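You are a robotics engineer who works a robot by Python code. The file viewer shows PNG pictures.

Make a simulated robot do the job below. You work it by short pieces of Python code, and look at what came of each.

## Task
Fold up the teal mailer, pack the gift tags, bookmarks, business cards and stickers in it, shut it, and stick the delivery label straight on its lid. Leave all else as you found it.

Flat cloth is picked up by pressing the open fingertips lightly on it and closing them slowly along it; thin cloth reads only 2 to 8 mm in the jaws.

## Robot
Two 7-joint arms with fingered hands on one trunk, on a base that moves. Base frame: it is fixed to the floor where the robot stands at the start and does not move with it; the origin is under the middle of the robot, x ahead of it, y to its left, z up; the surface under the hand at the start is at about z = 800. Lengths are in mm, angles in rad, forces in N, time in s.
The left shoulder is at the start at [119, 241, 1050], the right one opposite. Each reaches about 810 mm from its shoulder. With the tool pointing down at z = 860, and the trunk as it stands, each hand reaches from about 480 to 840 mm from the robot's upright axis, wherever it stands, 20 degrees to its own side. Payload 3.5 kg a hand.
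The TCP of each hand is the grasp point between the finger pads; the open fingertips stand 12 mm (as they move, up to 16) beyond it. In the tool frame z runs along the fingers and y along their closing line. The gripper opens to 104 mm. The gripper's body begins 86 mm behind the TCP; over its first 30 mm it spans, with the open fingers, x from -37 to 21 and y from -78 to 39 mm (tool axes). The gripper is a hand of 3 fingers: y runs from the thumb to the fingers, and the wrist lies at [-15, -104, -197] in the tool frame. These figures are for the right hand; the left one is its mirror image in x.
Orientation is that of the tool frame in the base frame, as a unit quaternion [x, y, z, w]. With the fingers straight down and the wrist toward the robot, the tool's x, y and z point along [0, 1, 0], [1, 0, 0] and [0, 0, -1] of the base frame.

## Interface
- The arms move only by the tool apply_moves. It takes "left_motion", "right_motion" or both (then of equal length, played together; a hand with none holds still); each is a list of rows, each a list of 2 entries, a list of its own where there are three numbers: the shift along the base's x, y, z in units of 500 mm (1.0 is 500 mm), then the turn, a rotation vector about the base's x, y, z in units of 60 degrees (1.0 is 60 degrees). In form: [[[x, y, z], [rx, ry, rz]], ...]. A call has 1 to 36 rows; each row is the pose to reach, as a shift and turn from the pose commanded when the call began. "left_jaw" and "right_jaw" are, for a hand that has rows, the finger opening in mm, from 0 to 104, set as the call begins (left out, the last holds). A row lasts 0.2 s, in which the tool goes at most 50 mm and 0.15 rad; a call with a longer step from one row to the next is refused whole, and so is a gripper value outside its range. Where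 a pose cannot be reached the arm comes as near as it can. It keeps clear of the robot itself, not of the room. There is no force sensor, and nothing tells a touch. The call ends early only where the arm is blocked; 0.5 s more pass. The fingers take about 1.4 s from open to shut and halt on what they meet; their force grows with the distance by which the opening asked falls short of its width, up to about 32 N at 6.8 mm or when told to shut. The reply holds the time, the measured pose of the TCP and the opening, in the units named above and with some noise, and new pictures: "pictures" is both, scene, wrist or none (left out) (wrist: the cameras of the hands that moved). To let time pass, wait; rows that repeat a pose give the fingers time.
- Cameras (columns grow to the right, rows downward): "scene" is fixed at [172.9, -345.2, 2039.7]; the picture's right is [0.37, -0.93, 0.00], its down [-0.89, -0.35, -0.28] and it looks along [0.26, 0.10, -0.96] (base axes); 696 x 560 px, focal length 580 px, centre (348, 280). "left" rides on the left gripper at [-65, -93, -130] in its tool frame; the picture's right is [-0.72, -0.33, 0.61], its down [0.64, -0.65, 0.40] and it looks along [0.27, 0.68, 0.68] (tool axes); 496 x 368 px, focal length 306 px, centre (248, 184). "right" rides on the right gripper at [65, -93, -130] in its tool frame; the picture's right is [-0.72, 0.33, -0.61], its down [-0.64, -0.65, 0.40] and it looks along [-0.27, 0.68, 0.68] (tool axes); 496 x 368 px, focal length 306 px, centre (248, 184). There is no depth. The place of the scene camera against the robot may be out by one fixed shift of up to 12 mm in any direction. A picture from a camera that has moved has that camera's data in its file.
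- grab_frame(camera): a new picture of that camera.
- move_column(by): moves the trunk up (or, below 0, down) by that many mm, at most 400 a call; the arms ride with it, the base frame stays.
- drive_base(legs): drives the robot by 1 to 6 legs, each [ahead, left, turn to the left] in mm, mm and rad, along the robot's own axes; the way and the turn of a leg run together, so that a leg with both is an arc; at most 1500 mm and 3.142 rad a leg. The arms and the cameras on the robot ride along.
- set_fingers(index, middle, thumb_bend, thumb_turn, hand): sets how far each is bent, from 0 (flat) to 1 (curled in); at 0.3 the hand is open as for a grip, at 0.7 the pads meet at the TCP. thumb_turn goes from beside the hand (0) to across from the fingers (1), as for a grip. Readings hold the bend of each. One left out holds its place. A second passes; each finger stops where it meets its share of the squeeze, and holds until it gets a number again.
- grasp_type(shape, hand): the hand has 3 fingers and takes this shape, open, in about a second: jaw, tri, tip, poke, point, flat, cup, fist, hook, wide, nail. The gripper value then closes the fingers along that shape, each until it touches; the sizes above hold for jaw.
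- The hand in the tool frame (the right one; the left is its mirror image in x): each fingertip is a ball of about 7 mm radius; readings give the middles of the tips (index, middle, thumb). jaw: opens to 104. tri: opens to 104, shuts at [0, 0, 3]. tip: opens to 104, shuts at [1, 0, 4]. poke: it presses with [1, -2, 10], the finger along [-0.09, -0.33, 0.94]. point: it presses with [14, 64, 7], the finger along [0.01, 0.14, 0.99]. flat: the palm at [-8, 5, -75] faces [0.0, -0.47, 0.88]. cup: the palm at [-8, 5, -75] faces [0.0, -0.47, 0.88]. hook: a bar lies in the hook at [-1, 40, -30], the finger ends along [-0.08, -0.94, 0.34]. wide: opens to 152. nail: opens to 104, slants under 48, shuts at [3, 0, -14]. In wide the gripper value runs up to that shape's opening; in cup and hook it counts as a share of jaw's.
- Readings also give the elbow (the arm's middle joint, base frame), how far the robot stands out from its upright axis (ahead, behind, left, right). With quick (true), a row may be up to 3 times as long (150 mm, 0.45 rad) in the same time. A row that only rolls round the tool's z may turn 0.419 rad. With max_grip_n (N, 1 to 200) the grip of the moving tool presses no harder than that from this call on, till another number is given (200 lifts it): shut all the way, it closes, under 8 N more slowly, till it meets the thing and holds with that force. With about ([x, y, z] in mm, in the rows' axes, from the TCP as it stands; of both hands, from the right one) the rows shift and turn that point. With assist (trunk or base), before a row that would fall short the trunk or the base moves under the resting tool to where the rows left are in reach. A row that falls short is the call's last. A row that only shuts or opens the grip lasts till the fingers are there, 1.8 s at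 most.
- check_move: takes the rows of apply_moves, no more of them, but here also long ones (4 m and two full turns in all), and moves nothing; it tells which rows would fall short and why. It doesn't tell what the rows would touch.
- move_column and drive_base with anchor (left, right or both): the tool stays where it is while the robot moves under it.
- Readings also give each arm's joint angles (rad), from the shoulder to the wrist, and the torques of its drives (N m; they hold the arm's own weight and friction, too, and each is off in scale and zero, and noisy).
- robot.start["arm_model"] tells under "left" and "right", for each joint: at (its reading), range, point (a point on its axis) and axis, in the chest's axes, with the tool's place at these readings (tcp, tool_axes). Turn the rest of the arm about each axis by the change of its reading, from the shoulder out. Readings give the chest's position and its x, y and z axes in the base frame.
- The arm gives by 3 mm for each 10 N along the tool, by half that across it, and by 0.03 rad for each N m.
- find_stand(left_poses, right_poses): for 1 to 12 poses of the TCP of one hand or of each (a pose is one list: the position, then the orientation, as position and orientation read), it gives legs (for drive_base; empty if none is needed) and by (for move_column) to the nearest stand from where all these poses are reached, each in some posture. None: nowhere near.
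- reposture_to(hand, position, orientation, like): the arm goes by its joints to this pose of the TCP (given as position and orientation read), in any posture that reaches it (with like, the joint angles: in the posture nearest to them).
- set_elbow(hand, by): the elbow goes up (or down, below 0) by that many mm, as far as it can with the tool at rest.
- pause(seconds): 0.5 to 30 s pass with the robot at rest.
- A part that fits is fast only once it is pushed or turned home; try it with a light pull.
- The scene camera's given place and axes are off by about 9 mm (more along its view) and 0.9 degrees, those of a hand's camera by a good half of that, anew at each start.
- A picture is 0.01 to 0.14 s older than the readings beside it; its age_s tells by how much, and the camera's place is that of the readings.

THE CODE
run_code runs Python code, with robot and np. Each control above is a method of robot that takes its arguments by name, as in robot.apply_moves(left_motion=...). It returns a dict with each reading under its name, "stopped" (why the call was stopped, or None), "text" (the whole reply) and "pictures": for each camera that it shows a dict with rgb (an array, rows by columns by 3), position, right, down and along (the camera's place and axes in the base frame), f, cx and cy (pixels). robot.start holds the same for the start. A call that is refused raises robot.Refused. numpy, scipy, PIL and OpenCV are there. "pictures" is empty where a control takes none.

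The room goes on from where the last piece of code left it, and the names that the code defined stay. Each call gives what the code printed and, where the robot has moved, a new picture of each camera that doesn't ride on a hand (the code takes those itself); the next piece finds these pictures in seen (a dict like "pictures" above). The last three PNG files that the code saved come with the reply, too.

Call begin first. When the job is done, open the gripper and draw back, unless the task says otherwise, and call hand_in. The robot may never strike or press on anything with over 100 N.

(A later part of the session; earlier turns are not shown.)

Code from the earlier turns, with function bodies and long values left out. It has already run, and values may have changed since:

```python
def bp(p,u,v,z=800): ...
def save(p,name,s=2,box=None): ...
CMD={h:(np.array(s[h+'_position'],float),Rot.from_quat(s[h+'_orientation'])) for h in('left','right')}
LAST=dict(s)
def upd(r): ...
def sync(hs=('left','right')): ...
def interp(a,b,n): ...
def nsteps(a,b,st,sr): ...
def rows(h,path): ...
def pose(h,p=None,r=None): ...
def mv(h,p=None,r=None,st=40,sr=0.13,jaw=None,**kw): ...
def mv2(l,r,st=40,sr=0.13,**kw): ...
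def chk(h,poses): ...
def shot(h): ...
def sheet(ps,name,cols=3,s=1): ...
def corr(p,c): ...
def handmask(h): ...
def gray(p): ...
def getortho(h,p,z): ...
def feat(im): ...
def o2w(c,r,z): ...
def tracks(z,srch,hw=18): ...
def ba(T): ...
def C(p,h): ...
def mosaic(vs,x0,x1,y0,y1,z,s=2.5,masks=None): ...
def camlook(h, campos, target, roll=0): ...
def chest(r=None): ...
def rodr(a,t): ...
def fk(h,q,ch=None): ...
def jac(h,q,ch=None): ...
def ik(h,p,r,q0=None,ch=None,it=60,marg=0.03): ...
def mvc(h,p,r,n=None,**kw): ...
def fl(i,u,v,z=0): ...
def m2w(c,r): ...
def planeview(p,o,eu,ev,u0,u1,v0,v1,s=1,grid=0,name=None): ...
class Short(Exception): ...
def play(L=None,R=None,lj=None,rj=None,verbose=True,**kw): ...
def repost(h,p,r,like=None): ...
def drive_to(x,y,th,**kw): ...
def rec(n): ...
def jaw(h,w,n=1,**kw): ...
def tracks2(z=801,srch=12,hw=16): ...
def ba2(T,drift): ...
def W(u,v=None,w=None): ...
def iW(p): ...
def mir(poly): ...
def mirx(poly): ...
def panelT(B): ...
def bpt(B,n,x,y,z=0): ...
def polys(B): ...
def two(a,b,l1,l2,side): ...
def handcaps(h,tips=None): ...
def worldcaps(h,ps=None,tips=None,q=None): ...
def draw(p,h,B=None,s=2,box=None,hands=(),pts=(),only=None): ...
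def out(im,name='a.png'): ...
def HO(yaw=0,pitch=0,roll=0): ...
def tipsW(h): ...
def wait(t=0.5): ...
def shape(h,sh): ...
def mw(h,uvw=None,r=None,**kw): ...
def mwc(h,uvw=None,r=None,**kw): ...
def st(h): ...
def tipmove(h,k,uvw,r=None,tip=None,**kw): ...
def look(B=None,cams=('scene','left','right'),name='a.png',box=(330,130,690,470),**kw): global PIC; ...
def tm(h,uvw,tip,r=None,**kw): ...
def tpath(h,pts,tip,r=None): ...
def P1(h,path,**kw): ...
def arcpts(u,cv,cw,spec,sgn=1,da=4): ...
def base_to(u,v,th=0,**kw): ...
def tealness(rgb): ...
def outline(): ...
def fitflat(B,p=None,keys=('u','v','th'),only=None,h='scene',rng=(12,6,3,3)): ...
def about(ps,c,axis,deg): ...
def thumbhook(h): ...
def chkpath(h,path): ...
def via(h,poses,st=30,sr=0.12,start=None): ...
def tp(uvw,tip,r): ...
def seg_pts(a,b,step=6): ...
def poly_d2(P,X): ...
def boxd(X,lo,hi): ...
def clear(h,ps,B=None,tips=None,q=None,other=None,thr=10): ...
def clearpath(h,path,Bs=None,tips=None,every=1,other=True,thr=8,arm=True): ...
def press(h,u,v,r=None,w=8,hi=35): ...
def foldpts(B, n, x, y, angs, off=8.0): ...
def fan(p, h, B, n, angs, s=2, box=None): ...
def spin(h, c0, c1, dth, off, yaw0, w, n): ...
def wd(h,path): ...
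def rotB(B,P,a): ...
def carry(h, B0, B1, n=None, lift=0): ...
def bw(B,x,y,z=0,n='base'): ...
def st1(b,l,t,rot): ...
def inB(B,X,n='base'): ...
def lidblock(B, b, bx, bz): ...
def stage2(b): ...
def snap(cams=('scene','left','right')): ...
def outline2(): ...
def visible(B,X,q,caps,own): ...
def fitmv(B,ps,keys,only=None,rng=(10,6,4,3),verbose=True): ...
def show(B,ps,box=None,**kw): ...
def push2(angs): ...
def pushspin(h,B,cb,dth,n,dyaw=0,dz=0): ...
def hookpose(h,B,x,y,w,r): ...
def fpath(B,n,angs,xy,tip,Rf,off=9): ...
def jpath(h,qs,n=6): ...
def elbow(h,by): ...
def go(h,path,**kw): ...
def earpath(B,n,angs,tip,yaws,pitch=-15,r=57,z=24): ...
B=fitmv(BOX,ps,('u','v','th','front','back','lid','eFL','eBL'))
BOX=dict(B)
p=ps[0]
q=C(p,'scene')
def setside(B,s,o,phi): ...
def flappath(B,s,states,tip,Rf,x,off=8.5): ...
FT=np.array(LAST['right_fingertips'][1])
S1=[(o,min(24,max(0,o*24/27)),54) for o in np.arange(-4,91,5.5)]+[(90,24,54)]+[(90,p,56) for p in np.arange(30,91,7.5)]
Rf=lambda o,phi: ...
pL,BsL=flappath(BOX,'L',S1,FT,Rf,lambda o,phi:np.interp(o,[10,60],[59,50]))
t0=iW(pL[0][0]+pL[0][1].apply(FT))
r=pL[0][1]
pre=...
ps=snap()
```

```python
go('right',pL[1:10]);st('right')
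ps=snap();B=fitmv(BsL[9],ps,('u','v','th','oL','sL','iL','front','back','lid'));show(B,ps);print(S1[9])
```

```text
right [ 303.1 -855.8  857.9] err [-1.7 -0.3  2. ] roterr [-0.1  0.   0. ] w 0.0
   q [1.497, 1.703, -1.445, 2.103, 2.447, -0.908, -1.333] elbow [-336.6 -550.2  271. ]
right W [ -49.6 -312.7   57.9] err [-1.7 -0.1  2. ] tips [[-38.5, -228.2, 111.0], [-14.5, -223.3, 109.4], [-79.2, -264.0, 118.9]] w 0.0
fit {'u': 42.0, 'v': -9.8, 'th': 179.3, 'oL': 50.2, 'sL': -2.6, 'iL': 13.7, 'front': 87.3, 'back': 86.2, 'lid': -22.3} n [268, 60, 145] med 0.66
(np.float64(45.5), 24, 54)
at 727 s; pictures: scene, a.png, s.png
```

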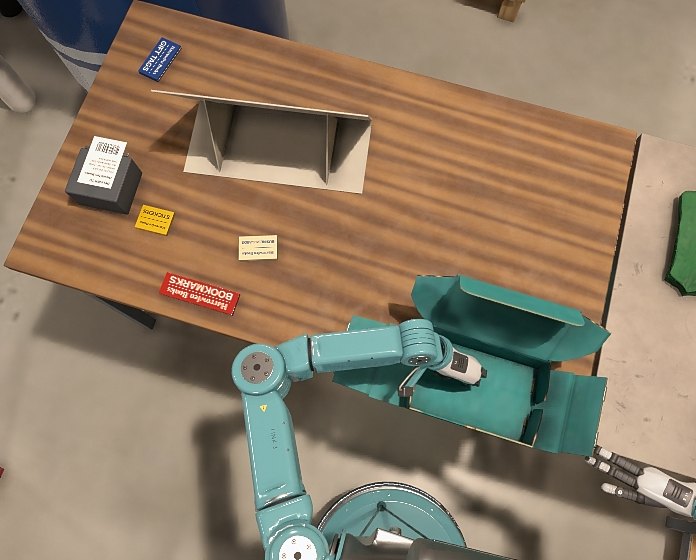

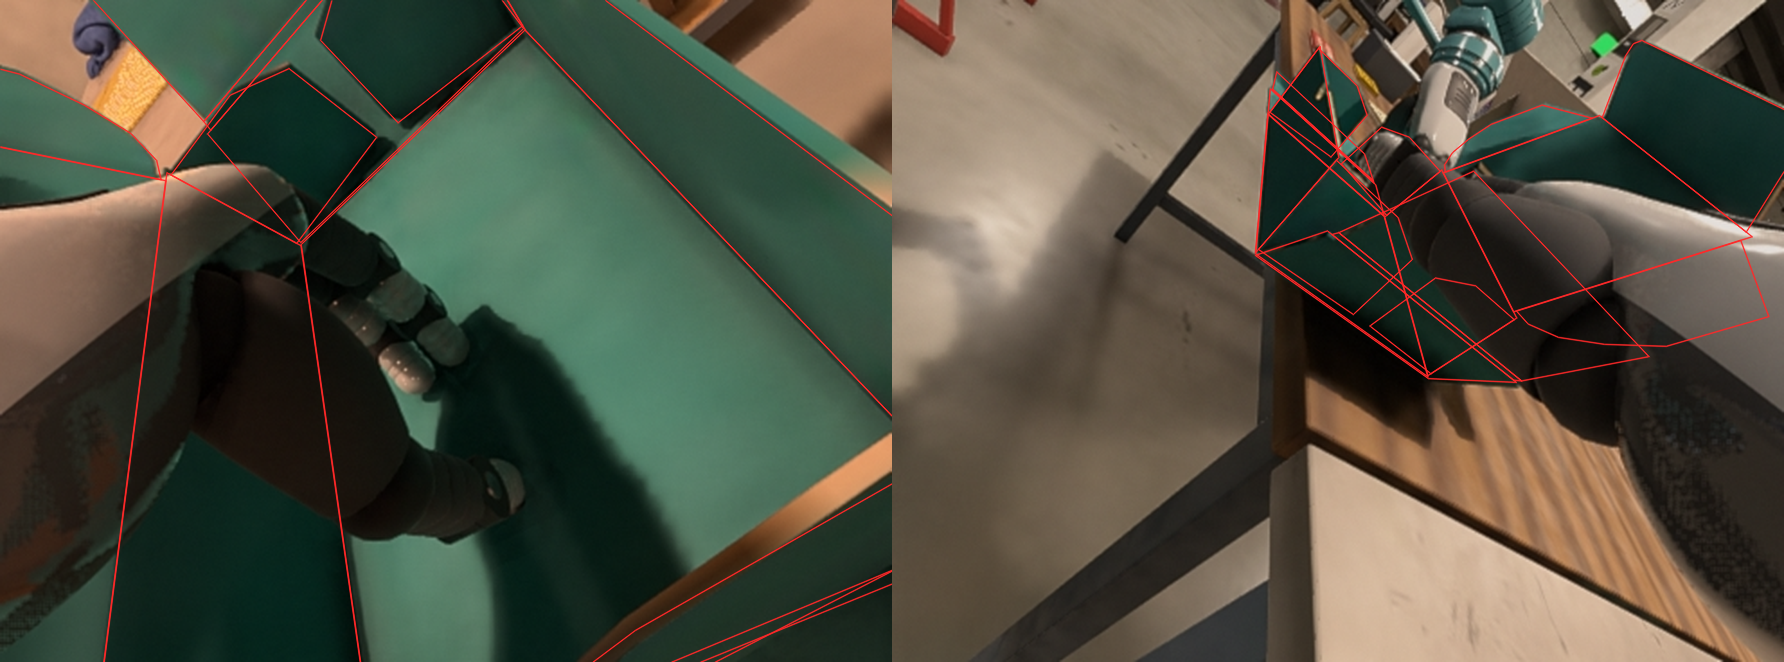

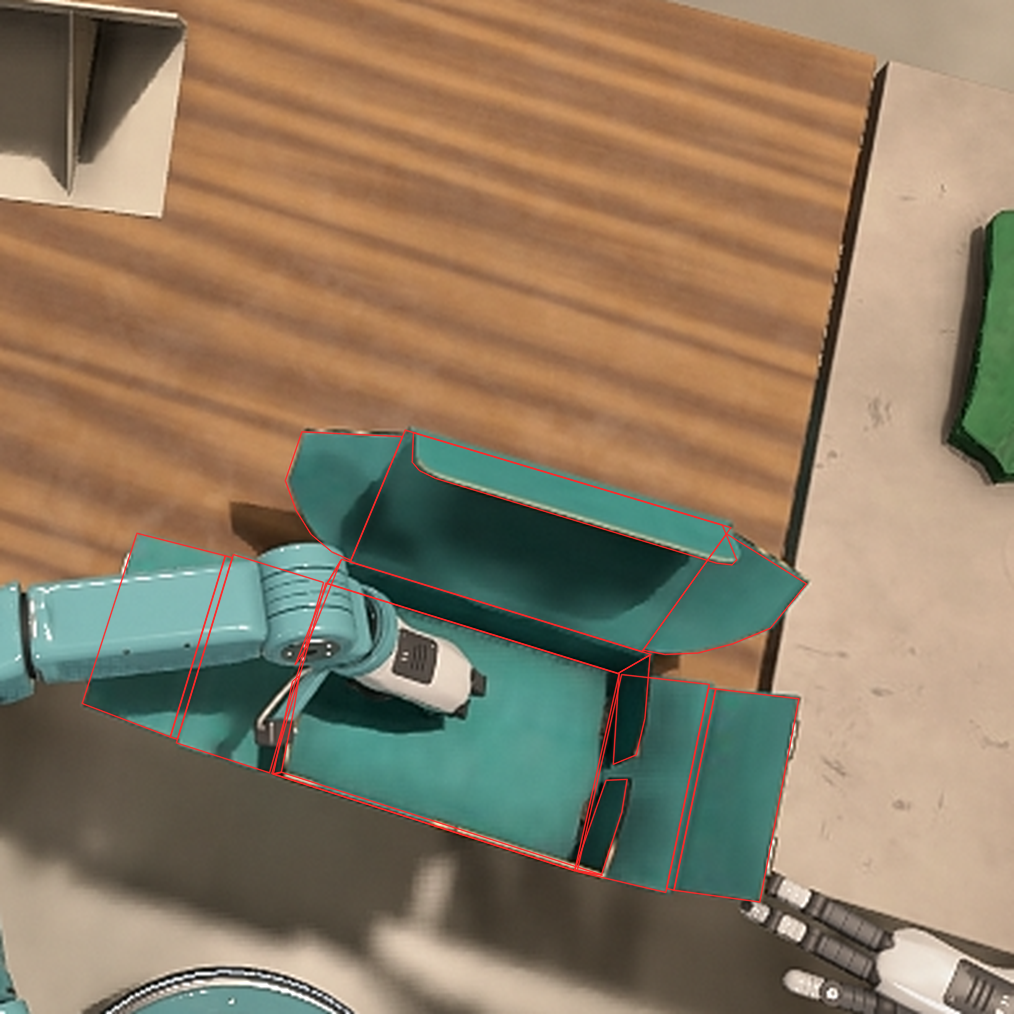

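```python
c=iW(CMD['left'][0]);mw('left',[c[0],c[1],4],st=2,verbose=False);st('left')
Bb=dict(BOX,v=-10.5,front=88,back=87)
S2=[(o,12,54) for o in np.arange(56,91,5.5)]+[(90,p,55) for p in np.arange(16,91,7.4)]
pL2,BsL2=flappath(Bb,'L',S2,FT,Rf,50)
go('right',pL2[:9]);st('right')
ps=snap();B=fitmv(BsL2[8],ps,('u','v','th','oL','sL','iL','front','back','lid'));show(B,ps);print(S2[8])
```

```text
left W [55.2 34.1 14.9] err [ 0.2 -0.9 10.9] tips [[51.0, 6.7, 11.1], [68.3, 7.5, 10.7], [52.1, 62.5, 11.6]] w 41.1
right [ 295.7 -752.5  885.7] err [-1.7  1.   0.4] roterr [ 0.   0.  -0.1] w 0.0
   q [1.504, 1.52, -1.325, 2.335, 2.126, -0.723, -0.796] elbow [-282.1 -549.6  258.6]
right W [ -45.8 -209.2   85.7] err [-1.6  1.2  0.4] tips [[-34.6, -124.8, 139.0], [-10.3, -119.9, 136.9], [-75.4, -160.6, 146.8]] w 0.0
fit {'u': 41.9, 'v': -13.2, 'th': 179.4, 'oL': 90.8, 'sL': 7.2, 'iL': 20.8, 'front': 88.3, 'back': 84.7, 'lid': -20.0} n [203, 25, 150] med 0.66
(90, np.float64(23.4), 55)
at 730 s; pictures: scene, a.png, s.png
```

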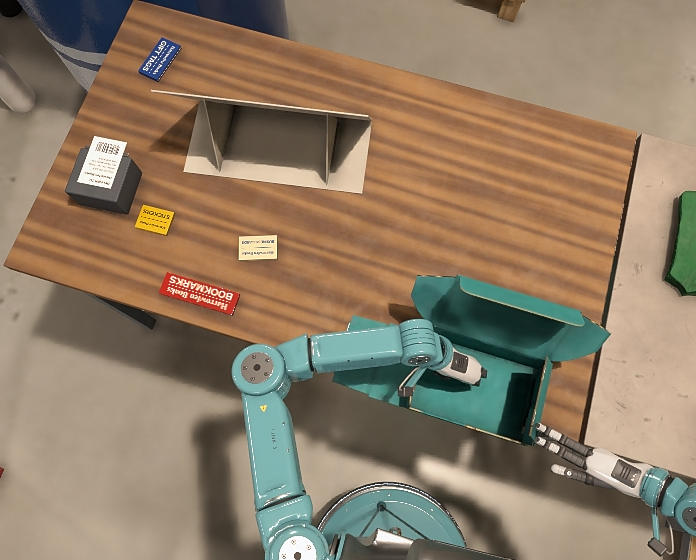

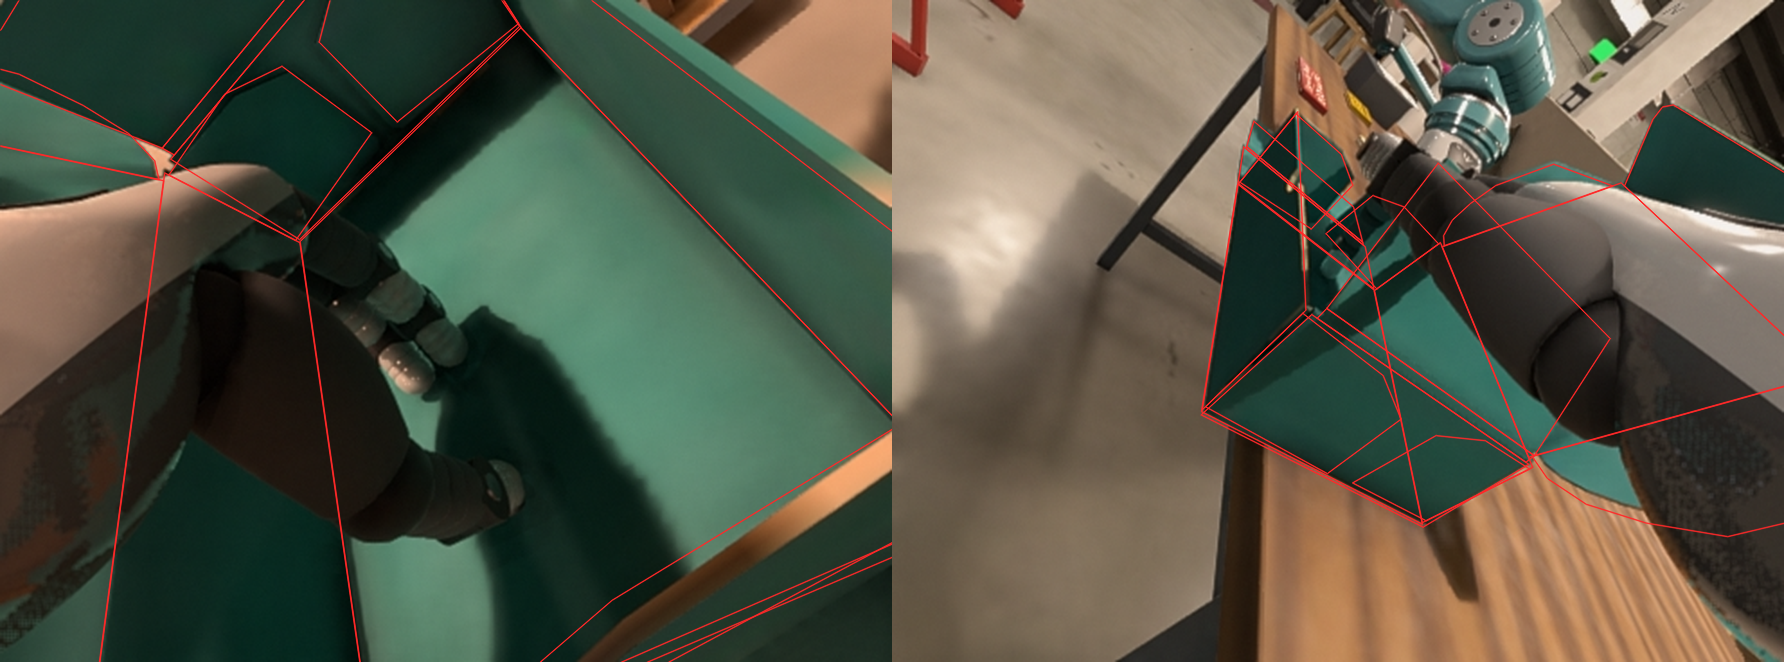

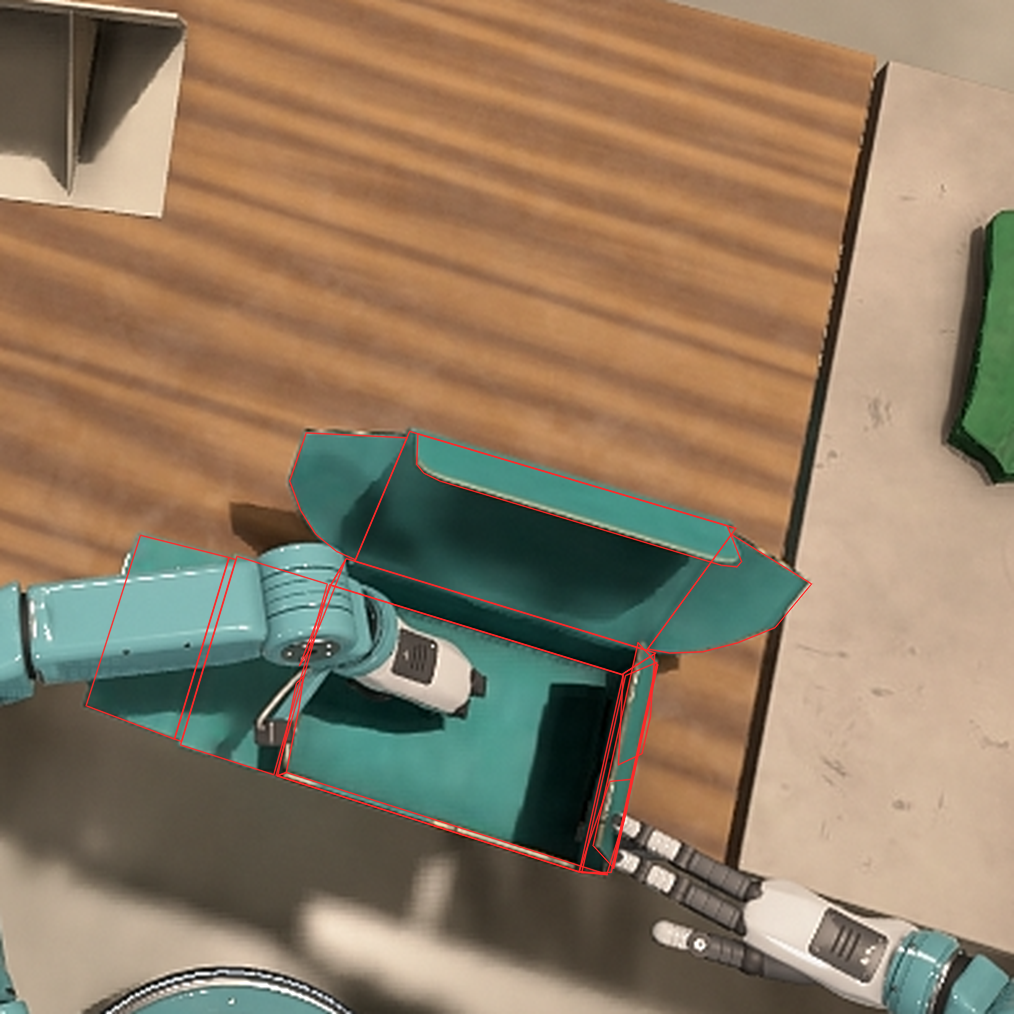

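```python
Bb=dict(B,v=-12.8,eFL=90,eBL=90)
S3=[(90,p,55) for p in np.arange(28,72,7)]
pL3,BsL3=flappath(Bb,'L',S3,FT,Rf,50)
go('right',pL3);st('right')
ps=snap();B=fitmv(BsL3[-1],ps,('u','v','th','oL','sL','iL','front','back','lid'));show(B,ps);print(S3[-1])
save(ps[2],'b.png',6,(180,120,330,230))
```

```text
right [ 293.  -717.3  858.7] err [-1.   1.7  1.4] roterr [ 0.3 -0.1 -0. ] w 0.0
   q [1.501, 1.41, -1.442, 2.358, 1.923, -0.599, -0.658] elbow [-255.4 -541.7  245.9]
right W [ -44.7 -173.9   58.7] err [-0.8  1.8  1.4] tips [[-33.8, -89.8, 112.5], [-9.0, -84.9, 111.6], [-74.6, -125.7, 120.0]] w 0.0
fit {'u': 42.1, 'v': -13.0, 'th': 179.4, 'oL': 91.6, 'sL': 52.6, 'iL': 13.2, 'front': 88.7, 'back': 85.2, 'lid': -20.8} n [185, 50, 98] med 0.54
(90, np.int64(70), 55)
at 732 s; pictures: scene, a.png, s.png, b.png
```

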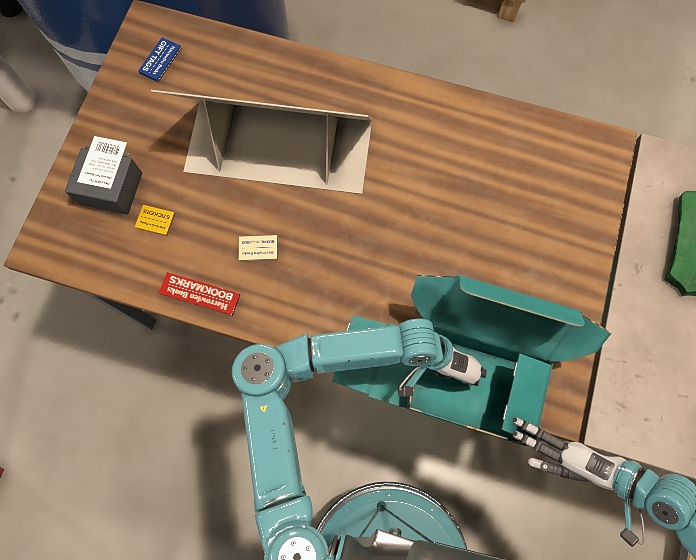

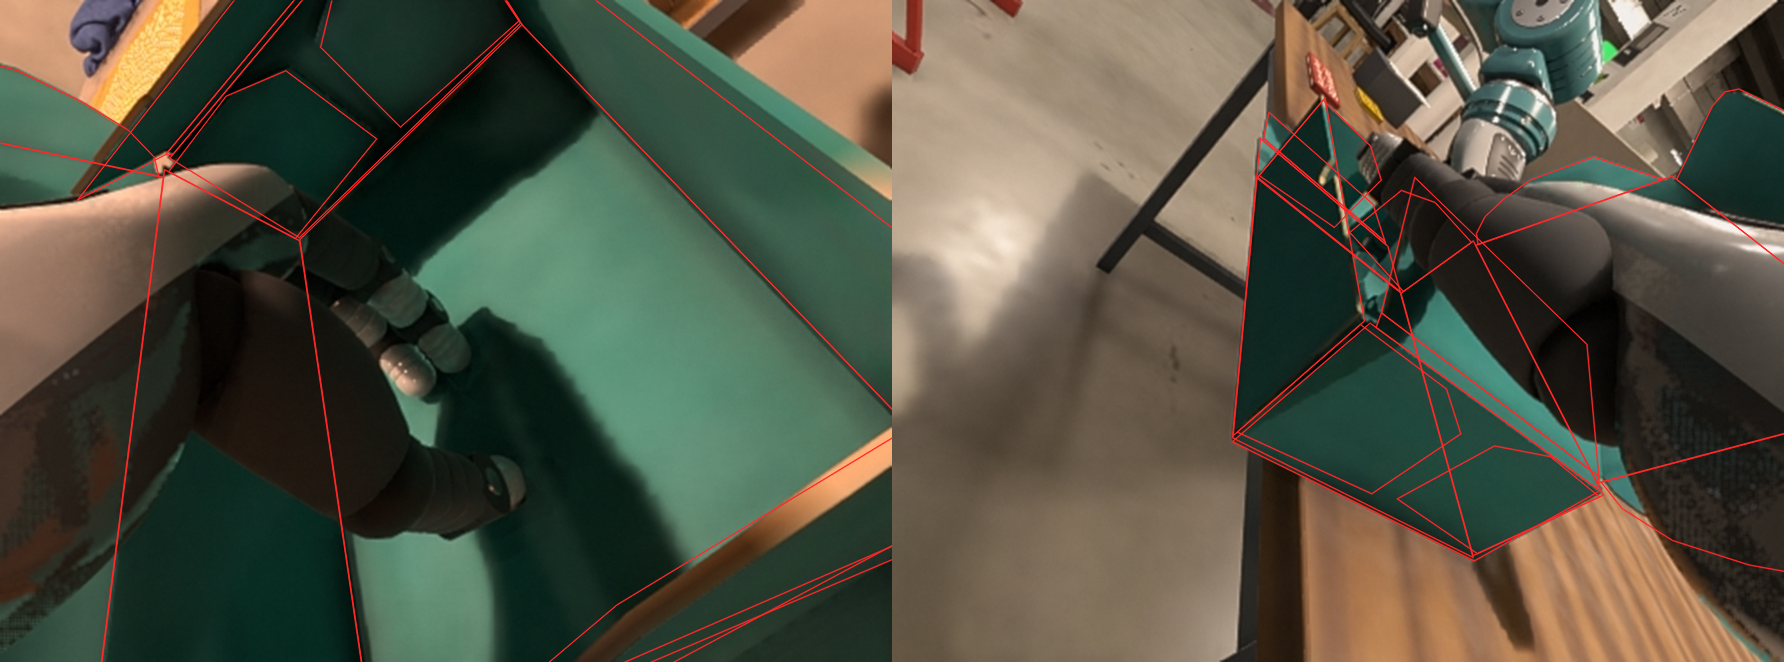

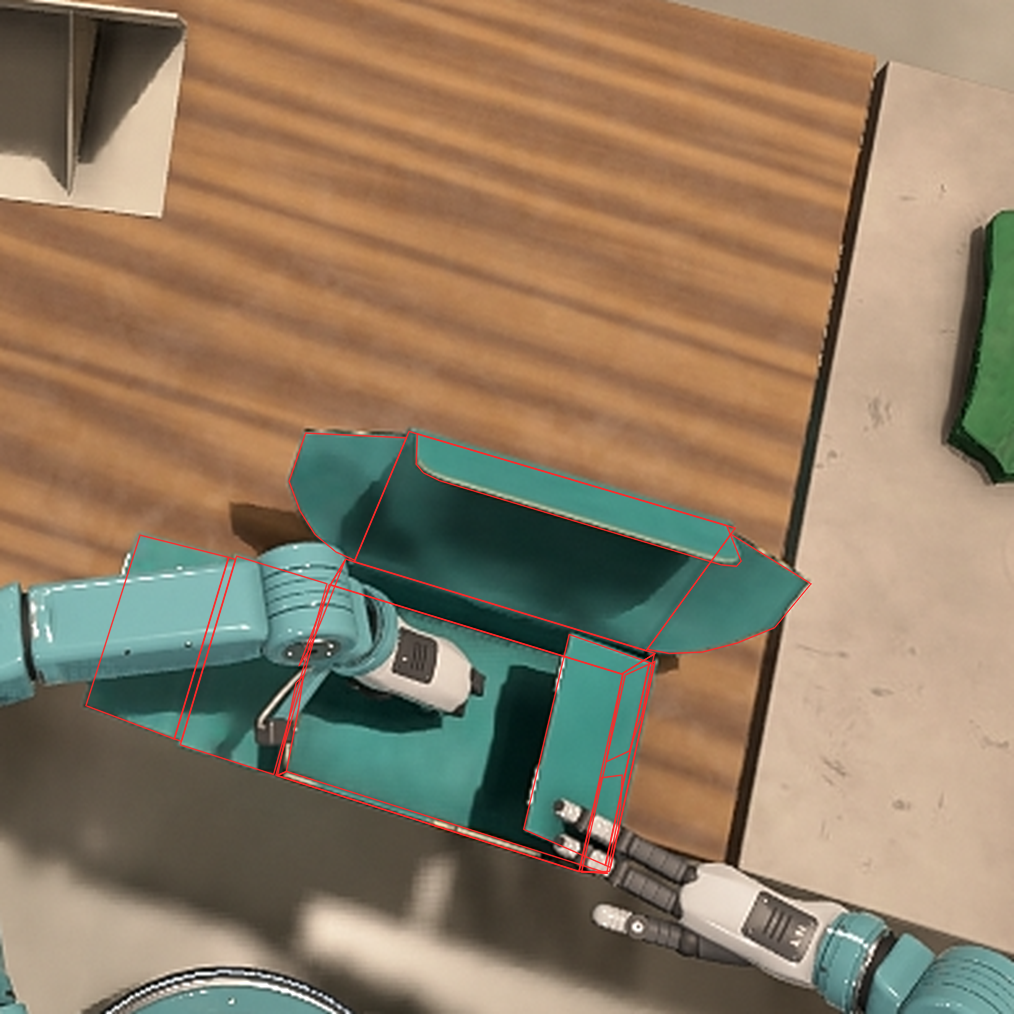

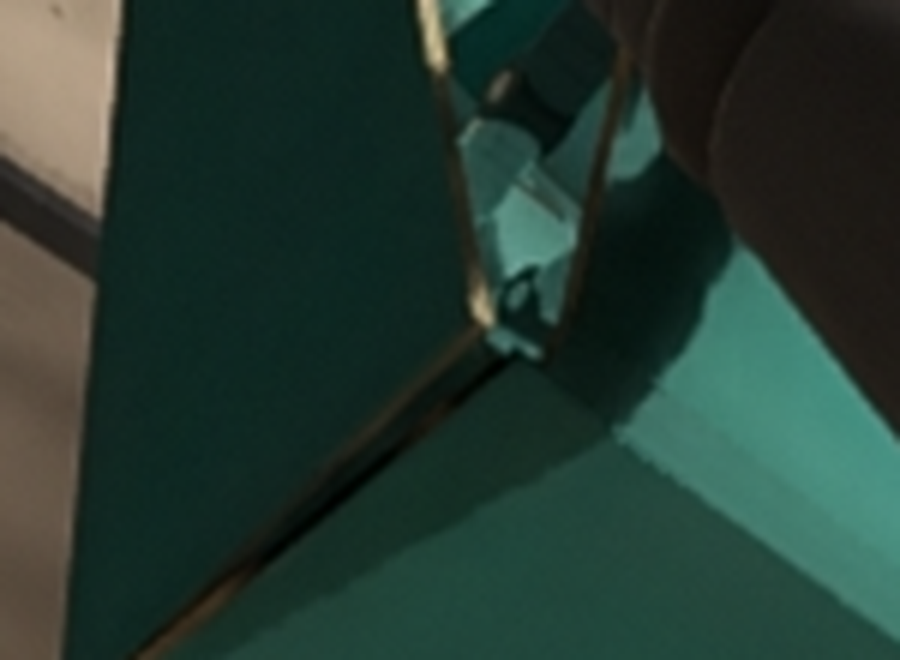

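```python
S4=[(90,p,55) for p in (77,84,88)]
p4,Bs4=flappath(Bb,'L',S4,FT,Rf,50)
go('right',p4)
ps=snap();B=fitmv(Bs4[-1],ps,('u','v','th','oL','sL','iL','front','back','lid'))
sheet([draw(p,p['cam'],B,1.8) for p in ps[1:]],'b.png',2)
S5=[(90,p,55) for p in (80,70,60)]+[(84,55,55),(77,50,55),(70,45,55),(63,40,55),(56,35,55),(49,30,55),(42,25,55),(35,20,55)]
p5,Bs5=flappath(Bb,'L',S5,FT,Rf,50)
go('right',p5)
ps=snap();show(setside(Bb,'L',55,30),ps)
```

```text
right [ 292.3 -712.5  842.9] err [-1.1 -0.1  2.6] roterr [ 0.2 -0.1 -0. ] w 0.0
   q [1.464, 1.382, -1.468, 2.351, 1.861, -0.559, -0.644] elbow [-246.6 -540.4  238.5]
fit {'u': 41.5, 'v': -12.6, 'th': 179.5, 'oL': 90.9, 'sL': 61.5, 'iL': 24.9, 'front': 87.8, 'back': 84.7, 'lid': -20.1} n [184, 43, 75] med 0.62
right [ 309.8 -878.4  838.4] err [ 0.4 -1.3  1.6] roterr [-0.  0.  0.] w 0.0
   q [1.422, 1.702, -1.433, 2.016, 2.505, -0.937, -1.461] elbow [-335.5 -549.8  269.5]
at 736 s; pictures: scene, b.png, a.png, s.png
```

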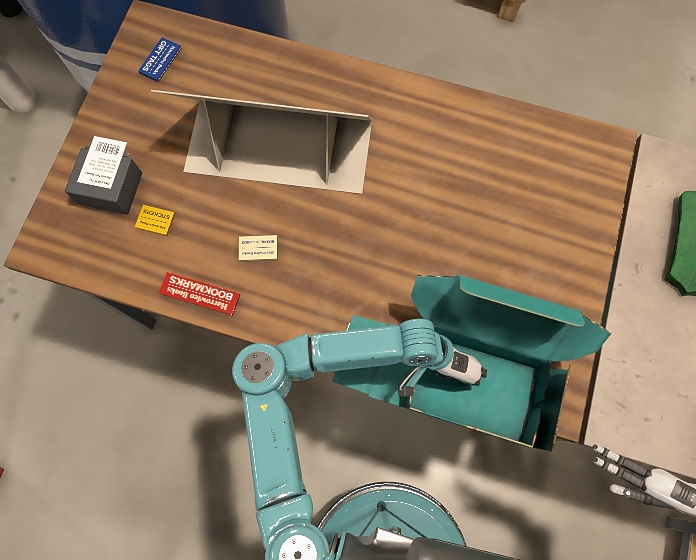

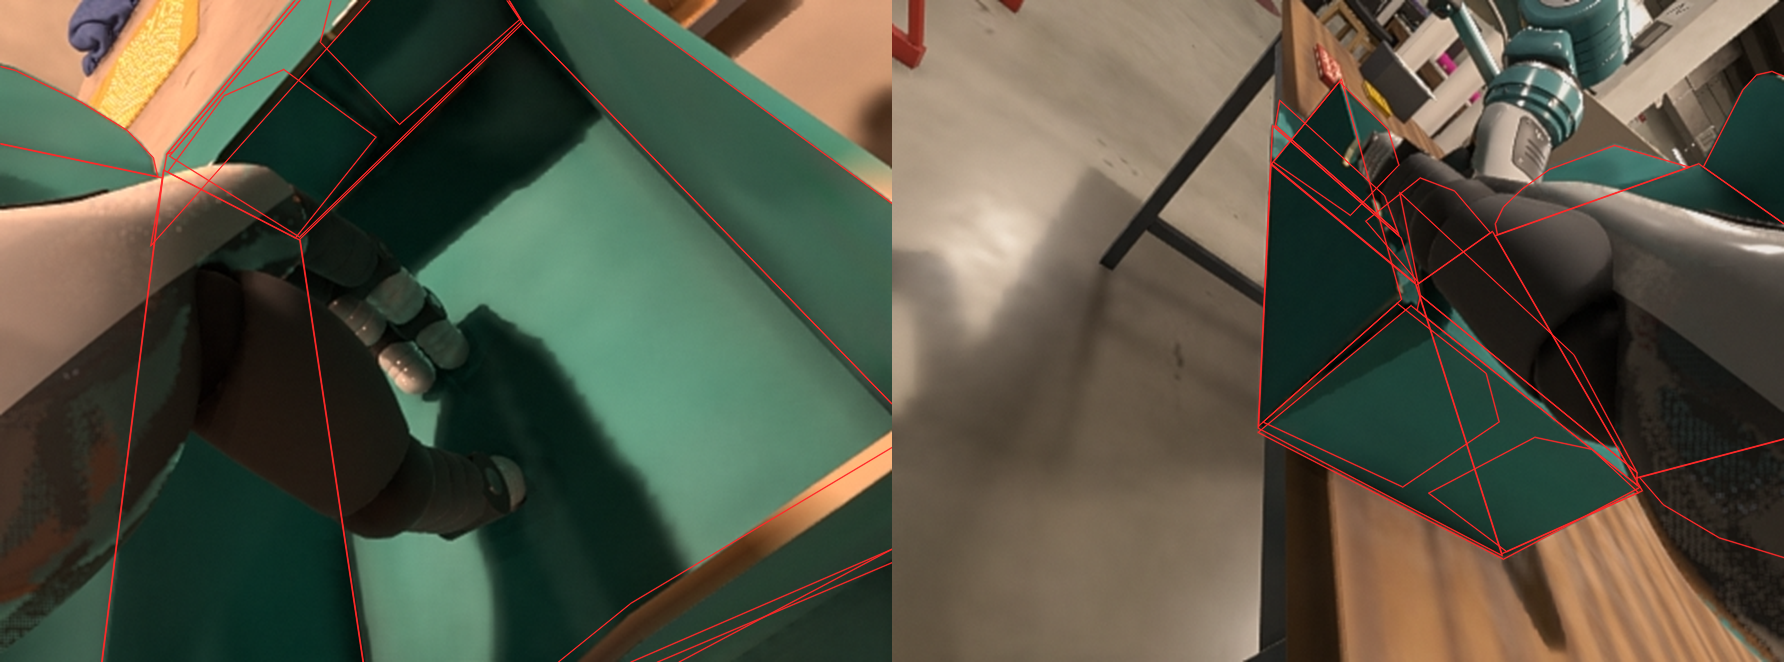

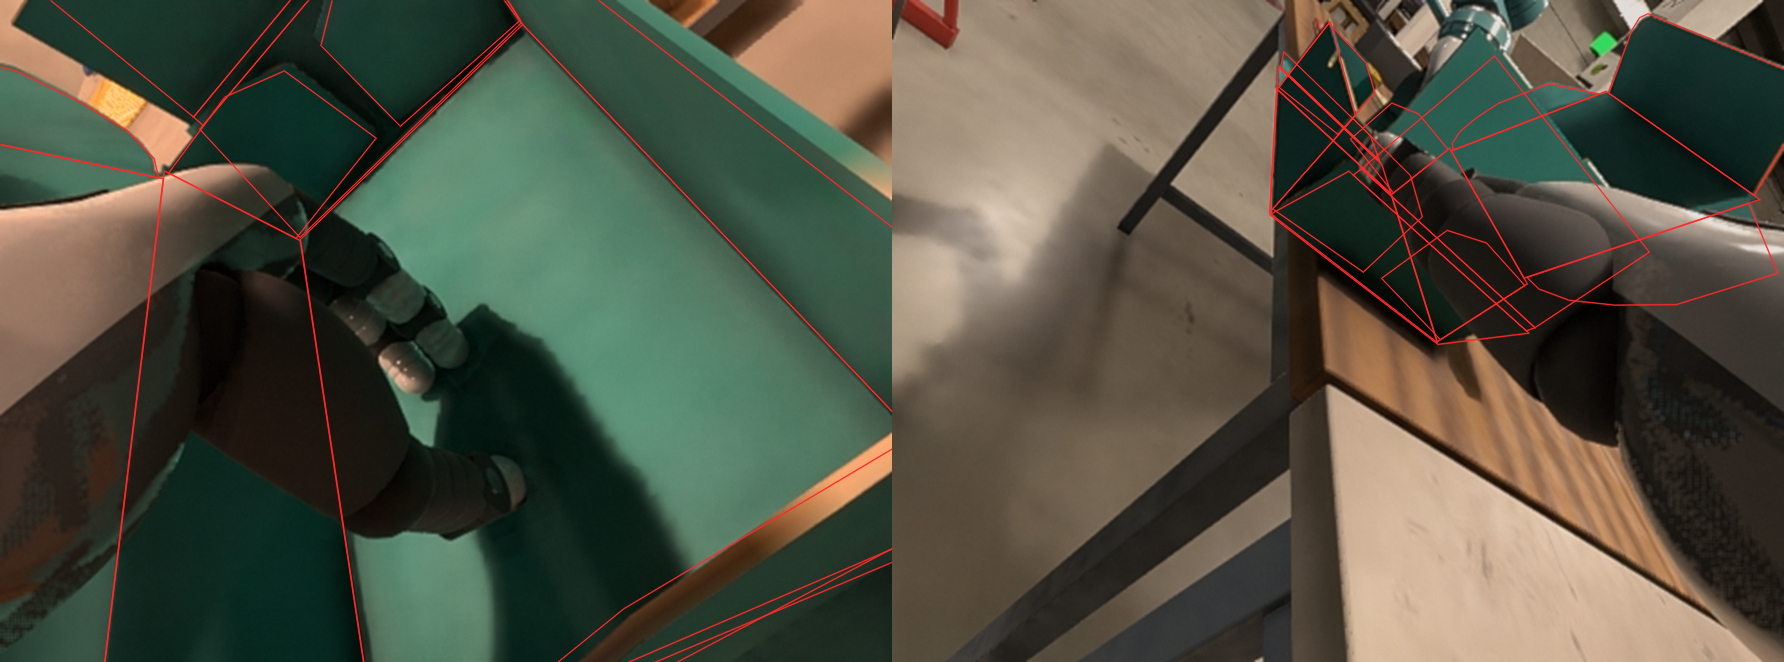

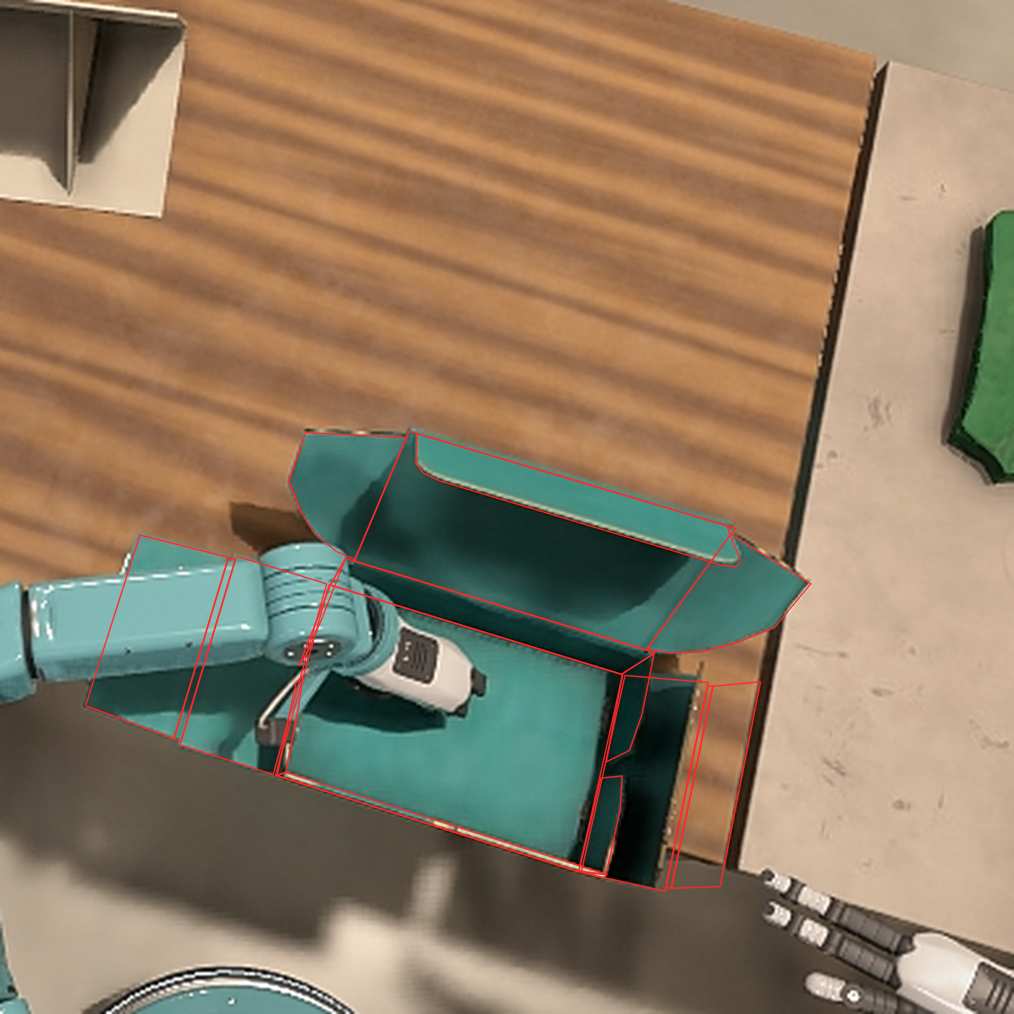

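```python
_panelT0=globals().get('_panelT0',panelT)
def panelT(B):
    if 'pL' in B or 'pR' in B:
        B=dict(B)
        for s in 'LR':
            if 'p'+s in B: B['s'+s]=B['i'+s]=B['p'+s]/2
    return _panelT0(B)
def setside(B,s,o,phi):
    B=dict(B);B['o'+s]=o;B['p'+s]=phi;return B
B=fitmv(setside(Bb,'L',58,55),ps,('u','v','th','oL','pL','front','back','lid','eFL','eBL'))
BOX=dict(B)
shape('right','jaw');jaw('right',66);wait(0.5);print(LAST['right_fingertips'])
def rollpose(B,s,o,phi,d,zt,yaw,x=0,gap=0.5,w=None,pitch=None):
    # pose and jaw width: finger pads on inner panel at d, thumb on outer wall at height zt
    sy=1 if s=='L' else -1;B2=setside(B,s,o,phi)
    F=bpt(B2,'i'+s,x,sy*(210+d),-8.25);T=bpt(B2,'o'+s,x,sy*(126+zt),-8.25-gap)
    if w is None:
        e=F-T;L=np.linalg.norm(e);w=L-14.5;pitch=-np.degrees(np.arcsin(e[2]/L))
    r=HO(yaw+B['th']-180,pitch)
    return (F-r.apply([0,w/2+7,3.5]),r),w,pitch,B2
for phi,zt in((90,52),(105,46),(120,40),(135,34),(150,28),(165,24),(180,23)):
    a=rollpose(BOX,'L',90,phi,55,zt,88);print(phi,iW(a[0][0]),round(a[1],1),round(a[2],1))
```

```text
fit {'u': 41.3, 'v': -12.3, 'th': 179.4, 'oL': 65.9, 'pL': 42.3, 'front': 88.9, 'back': 84.8, 'lid': -20.6, 'eFL': 94.1, 'eBL': 88.7} n [250, 59, 152] med 0.73
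[[5.9, 39.8, 4.1], [-10.6, 40.6, 3.2], [-0.1, -40.0, 3.2]]
90 [  39.  -114.5   75.9] 63.6 -29.5
105 [  39.  -113.7   65.5] 60.3 -23.1
120 [  39.  -114.9   55.2] 54.4 -17.4
135 [  39.1 -118.    45.6] 46.0 -12.6
150 [  39.3 -122.7   37. ] 35.3 -9.3
165 [  39.4 -128.6   30.9] 22.6 -5.9
180 [  39.6 -135.2   28. ] 8.5 0.0
at 739 s; pictures: scene
```

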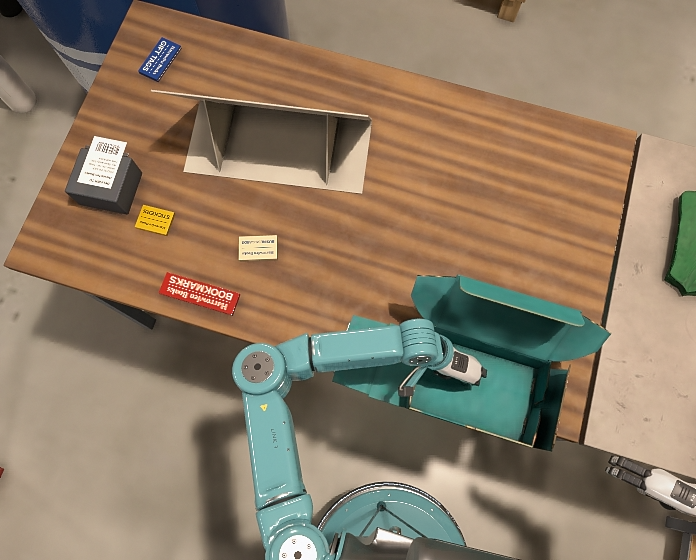

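```python
def rollplan(B,s,h,yaw,start):
    zt=lambda phi:np.interp(phi,[90,105,120,135,150,165,180],[57,48,41,35,29,25,23])
    a=rollpose(B,s,90,90,55,57,yaw);w0,pt0=a[1],a[2]
    A=[rollpose(B,s,o,p,55,57,yaw,w=w0,pitch=pt0) for o,p in start]
    Rr=[rollpose(B,s,90,p,55,zt(p),yaw) for p in np.arange(97.5,181,7.5)]
    return A,Rr,w0
start=[(48,32),(54,35),(60,38),(66,42),(72,48),(78,54),(84,60),(90,66),(90,72),(90,78),(90,84),(90,90)]
A,Rr,w0=rollplan(BOX,'L','right',86,start)
p0=A[0][0];c=iW(p0[0]);print(c,w0,A[0][2])
pre=via('right',[(W(c[0]-20,c[1]-50,c[2]+5),p0[1]),p0],st=25)
clearpath('right',pre,BOX);clearpath('right',[a[0] for a in A],[a[3] for a in A])
for a in Rr[::2]+Rr[-1:]:
    w=a[1];tips=[[6,w/2+7,4],[-10.6,w/2+7.5,3.3],[0,-w/2-7,3.2]]
    print(a[3]['pL'],clear('right',a[0],a[3],tips,other=worldcaps('left'),thr=6))
allp=pre+[a[0] for a in A+Rr];print(wd('right',allp),chkpath('right',allp),len(allp))
```

```text
[  36.3 -245.9  104.1] 61.29416974810249 -26.224494974560216
right clear: {}
right clear: {'f0tip-iL': (-2.6, 0), 'f1tip-iL': (-2.0, 0), 'thtip-oL': (2.1, 11)}
97.5 {('f0tip', 'iL'): -0.4, ('f1tip', 'iL'): 0.3, ('thtip', 'oL'): -0.0}
112.5 {('f0tip', 'iL'): -0.2, ('f1tip', 'iL'): 0.2, ('thtip', 'oL'): -0.0}
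127.5 {('f0tip', 'iL'): -0.1, ('f1tip', 'iL'): 0.1, ('thtip', 'oL'): -0.1}
142.5 {('f0tip', 'iL'): 0.1, ('f1tip', 'iL'): -0.1, ('thtip', 'oL'): -0.1}
157.5 {('f0tip', 'iL'): 0.2, ('f1tip', 'iL'): -0.1, ('thtip', 'oL'): -0.1}
172.5 {('f0tip', 'eFL'): 5.2, ('f0tip', 'iL'): 0.4, ('f1tip', 'iL'): -0.2, ('thtip', 'eBL'): 5.5, ('thtip', 'oL'): -0.1}
180.0 {('f0tip', 'eFL'): -1.8, ('f0tip', 'iL'): 0.4, ('f1tip', 'eBL'): 4.4, ('f1tip', 'oL'): 5.8, ('f1tip', 'iL'): -0.2, ('thtip', 'eBL'): 5.1, ('thtip', 'oL'): -0.1, ('thtip', 'iL'): 5.9}
(368, 412) True 32
at 739 s; pictures: scene
```

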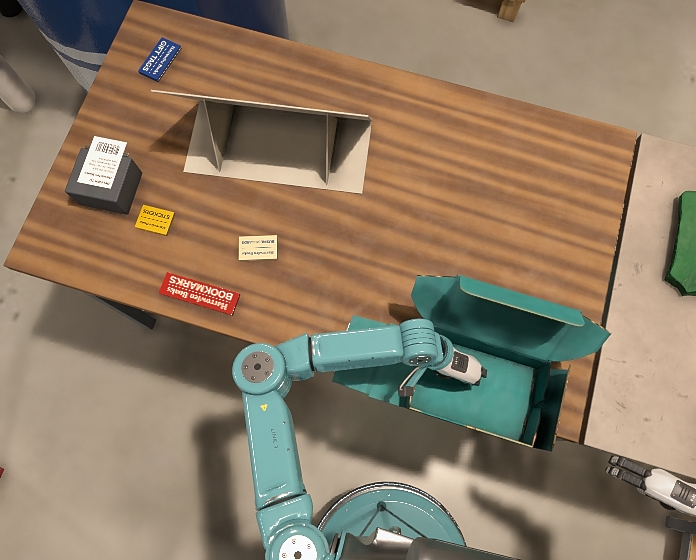

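```python
go('right',pre,rj=w0)
ps=snap();B=fitmv(BOX,ps,('u','v','th','oL','pL','front','back','lid','eFL','eBL'));show(B,ps)
save(ps[1],'b.png',4,(60,0,330,160))
```

```text
right [ 380.6 -780.3  905.3] err [-0.7 -0.1  1.2] roterr [-0.2  0.1  0. ] w 61.3
   q [1.641, 1.304, -1.431, 1.801, 2.553, -1.047, -1.316] elbow [-221.2 -534.9  247.7]
fit {'u': 41.5, 'v': -12.5, 'th': 179.4, 'oL': 65.4, 'pL': 43.6, 'front': 89.4, 'back': 84.9, 'lid': -20.4, 'eFL': 90.3, 'eBL': 88.9} n [254, 59, 66] med 0.52
at 741 s; pictures: scene, a.png, s.png, b.png
```

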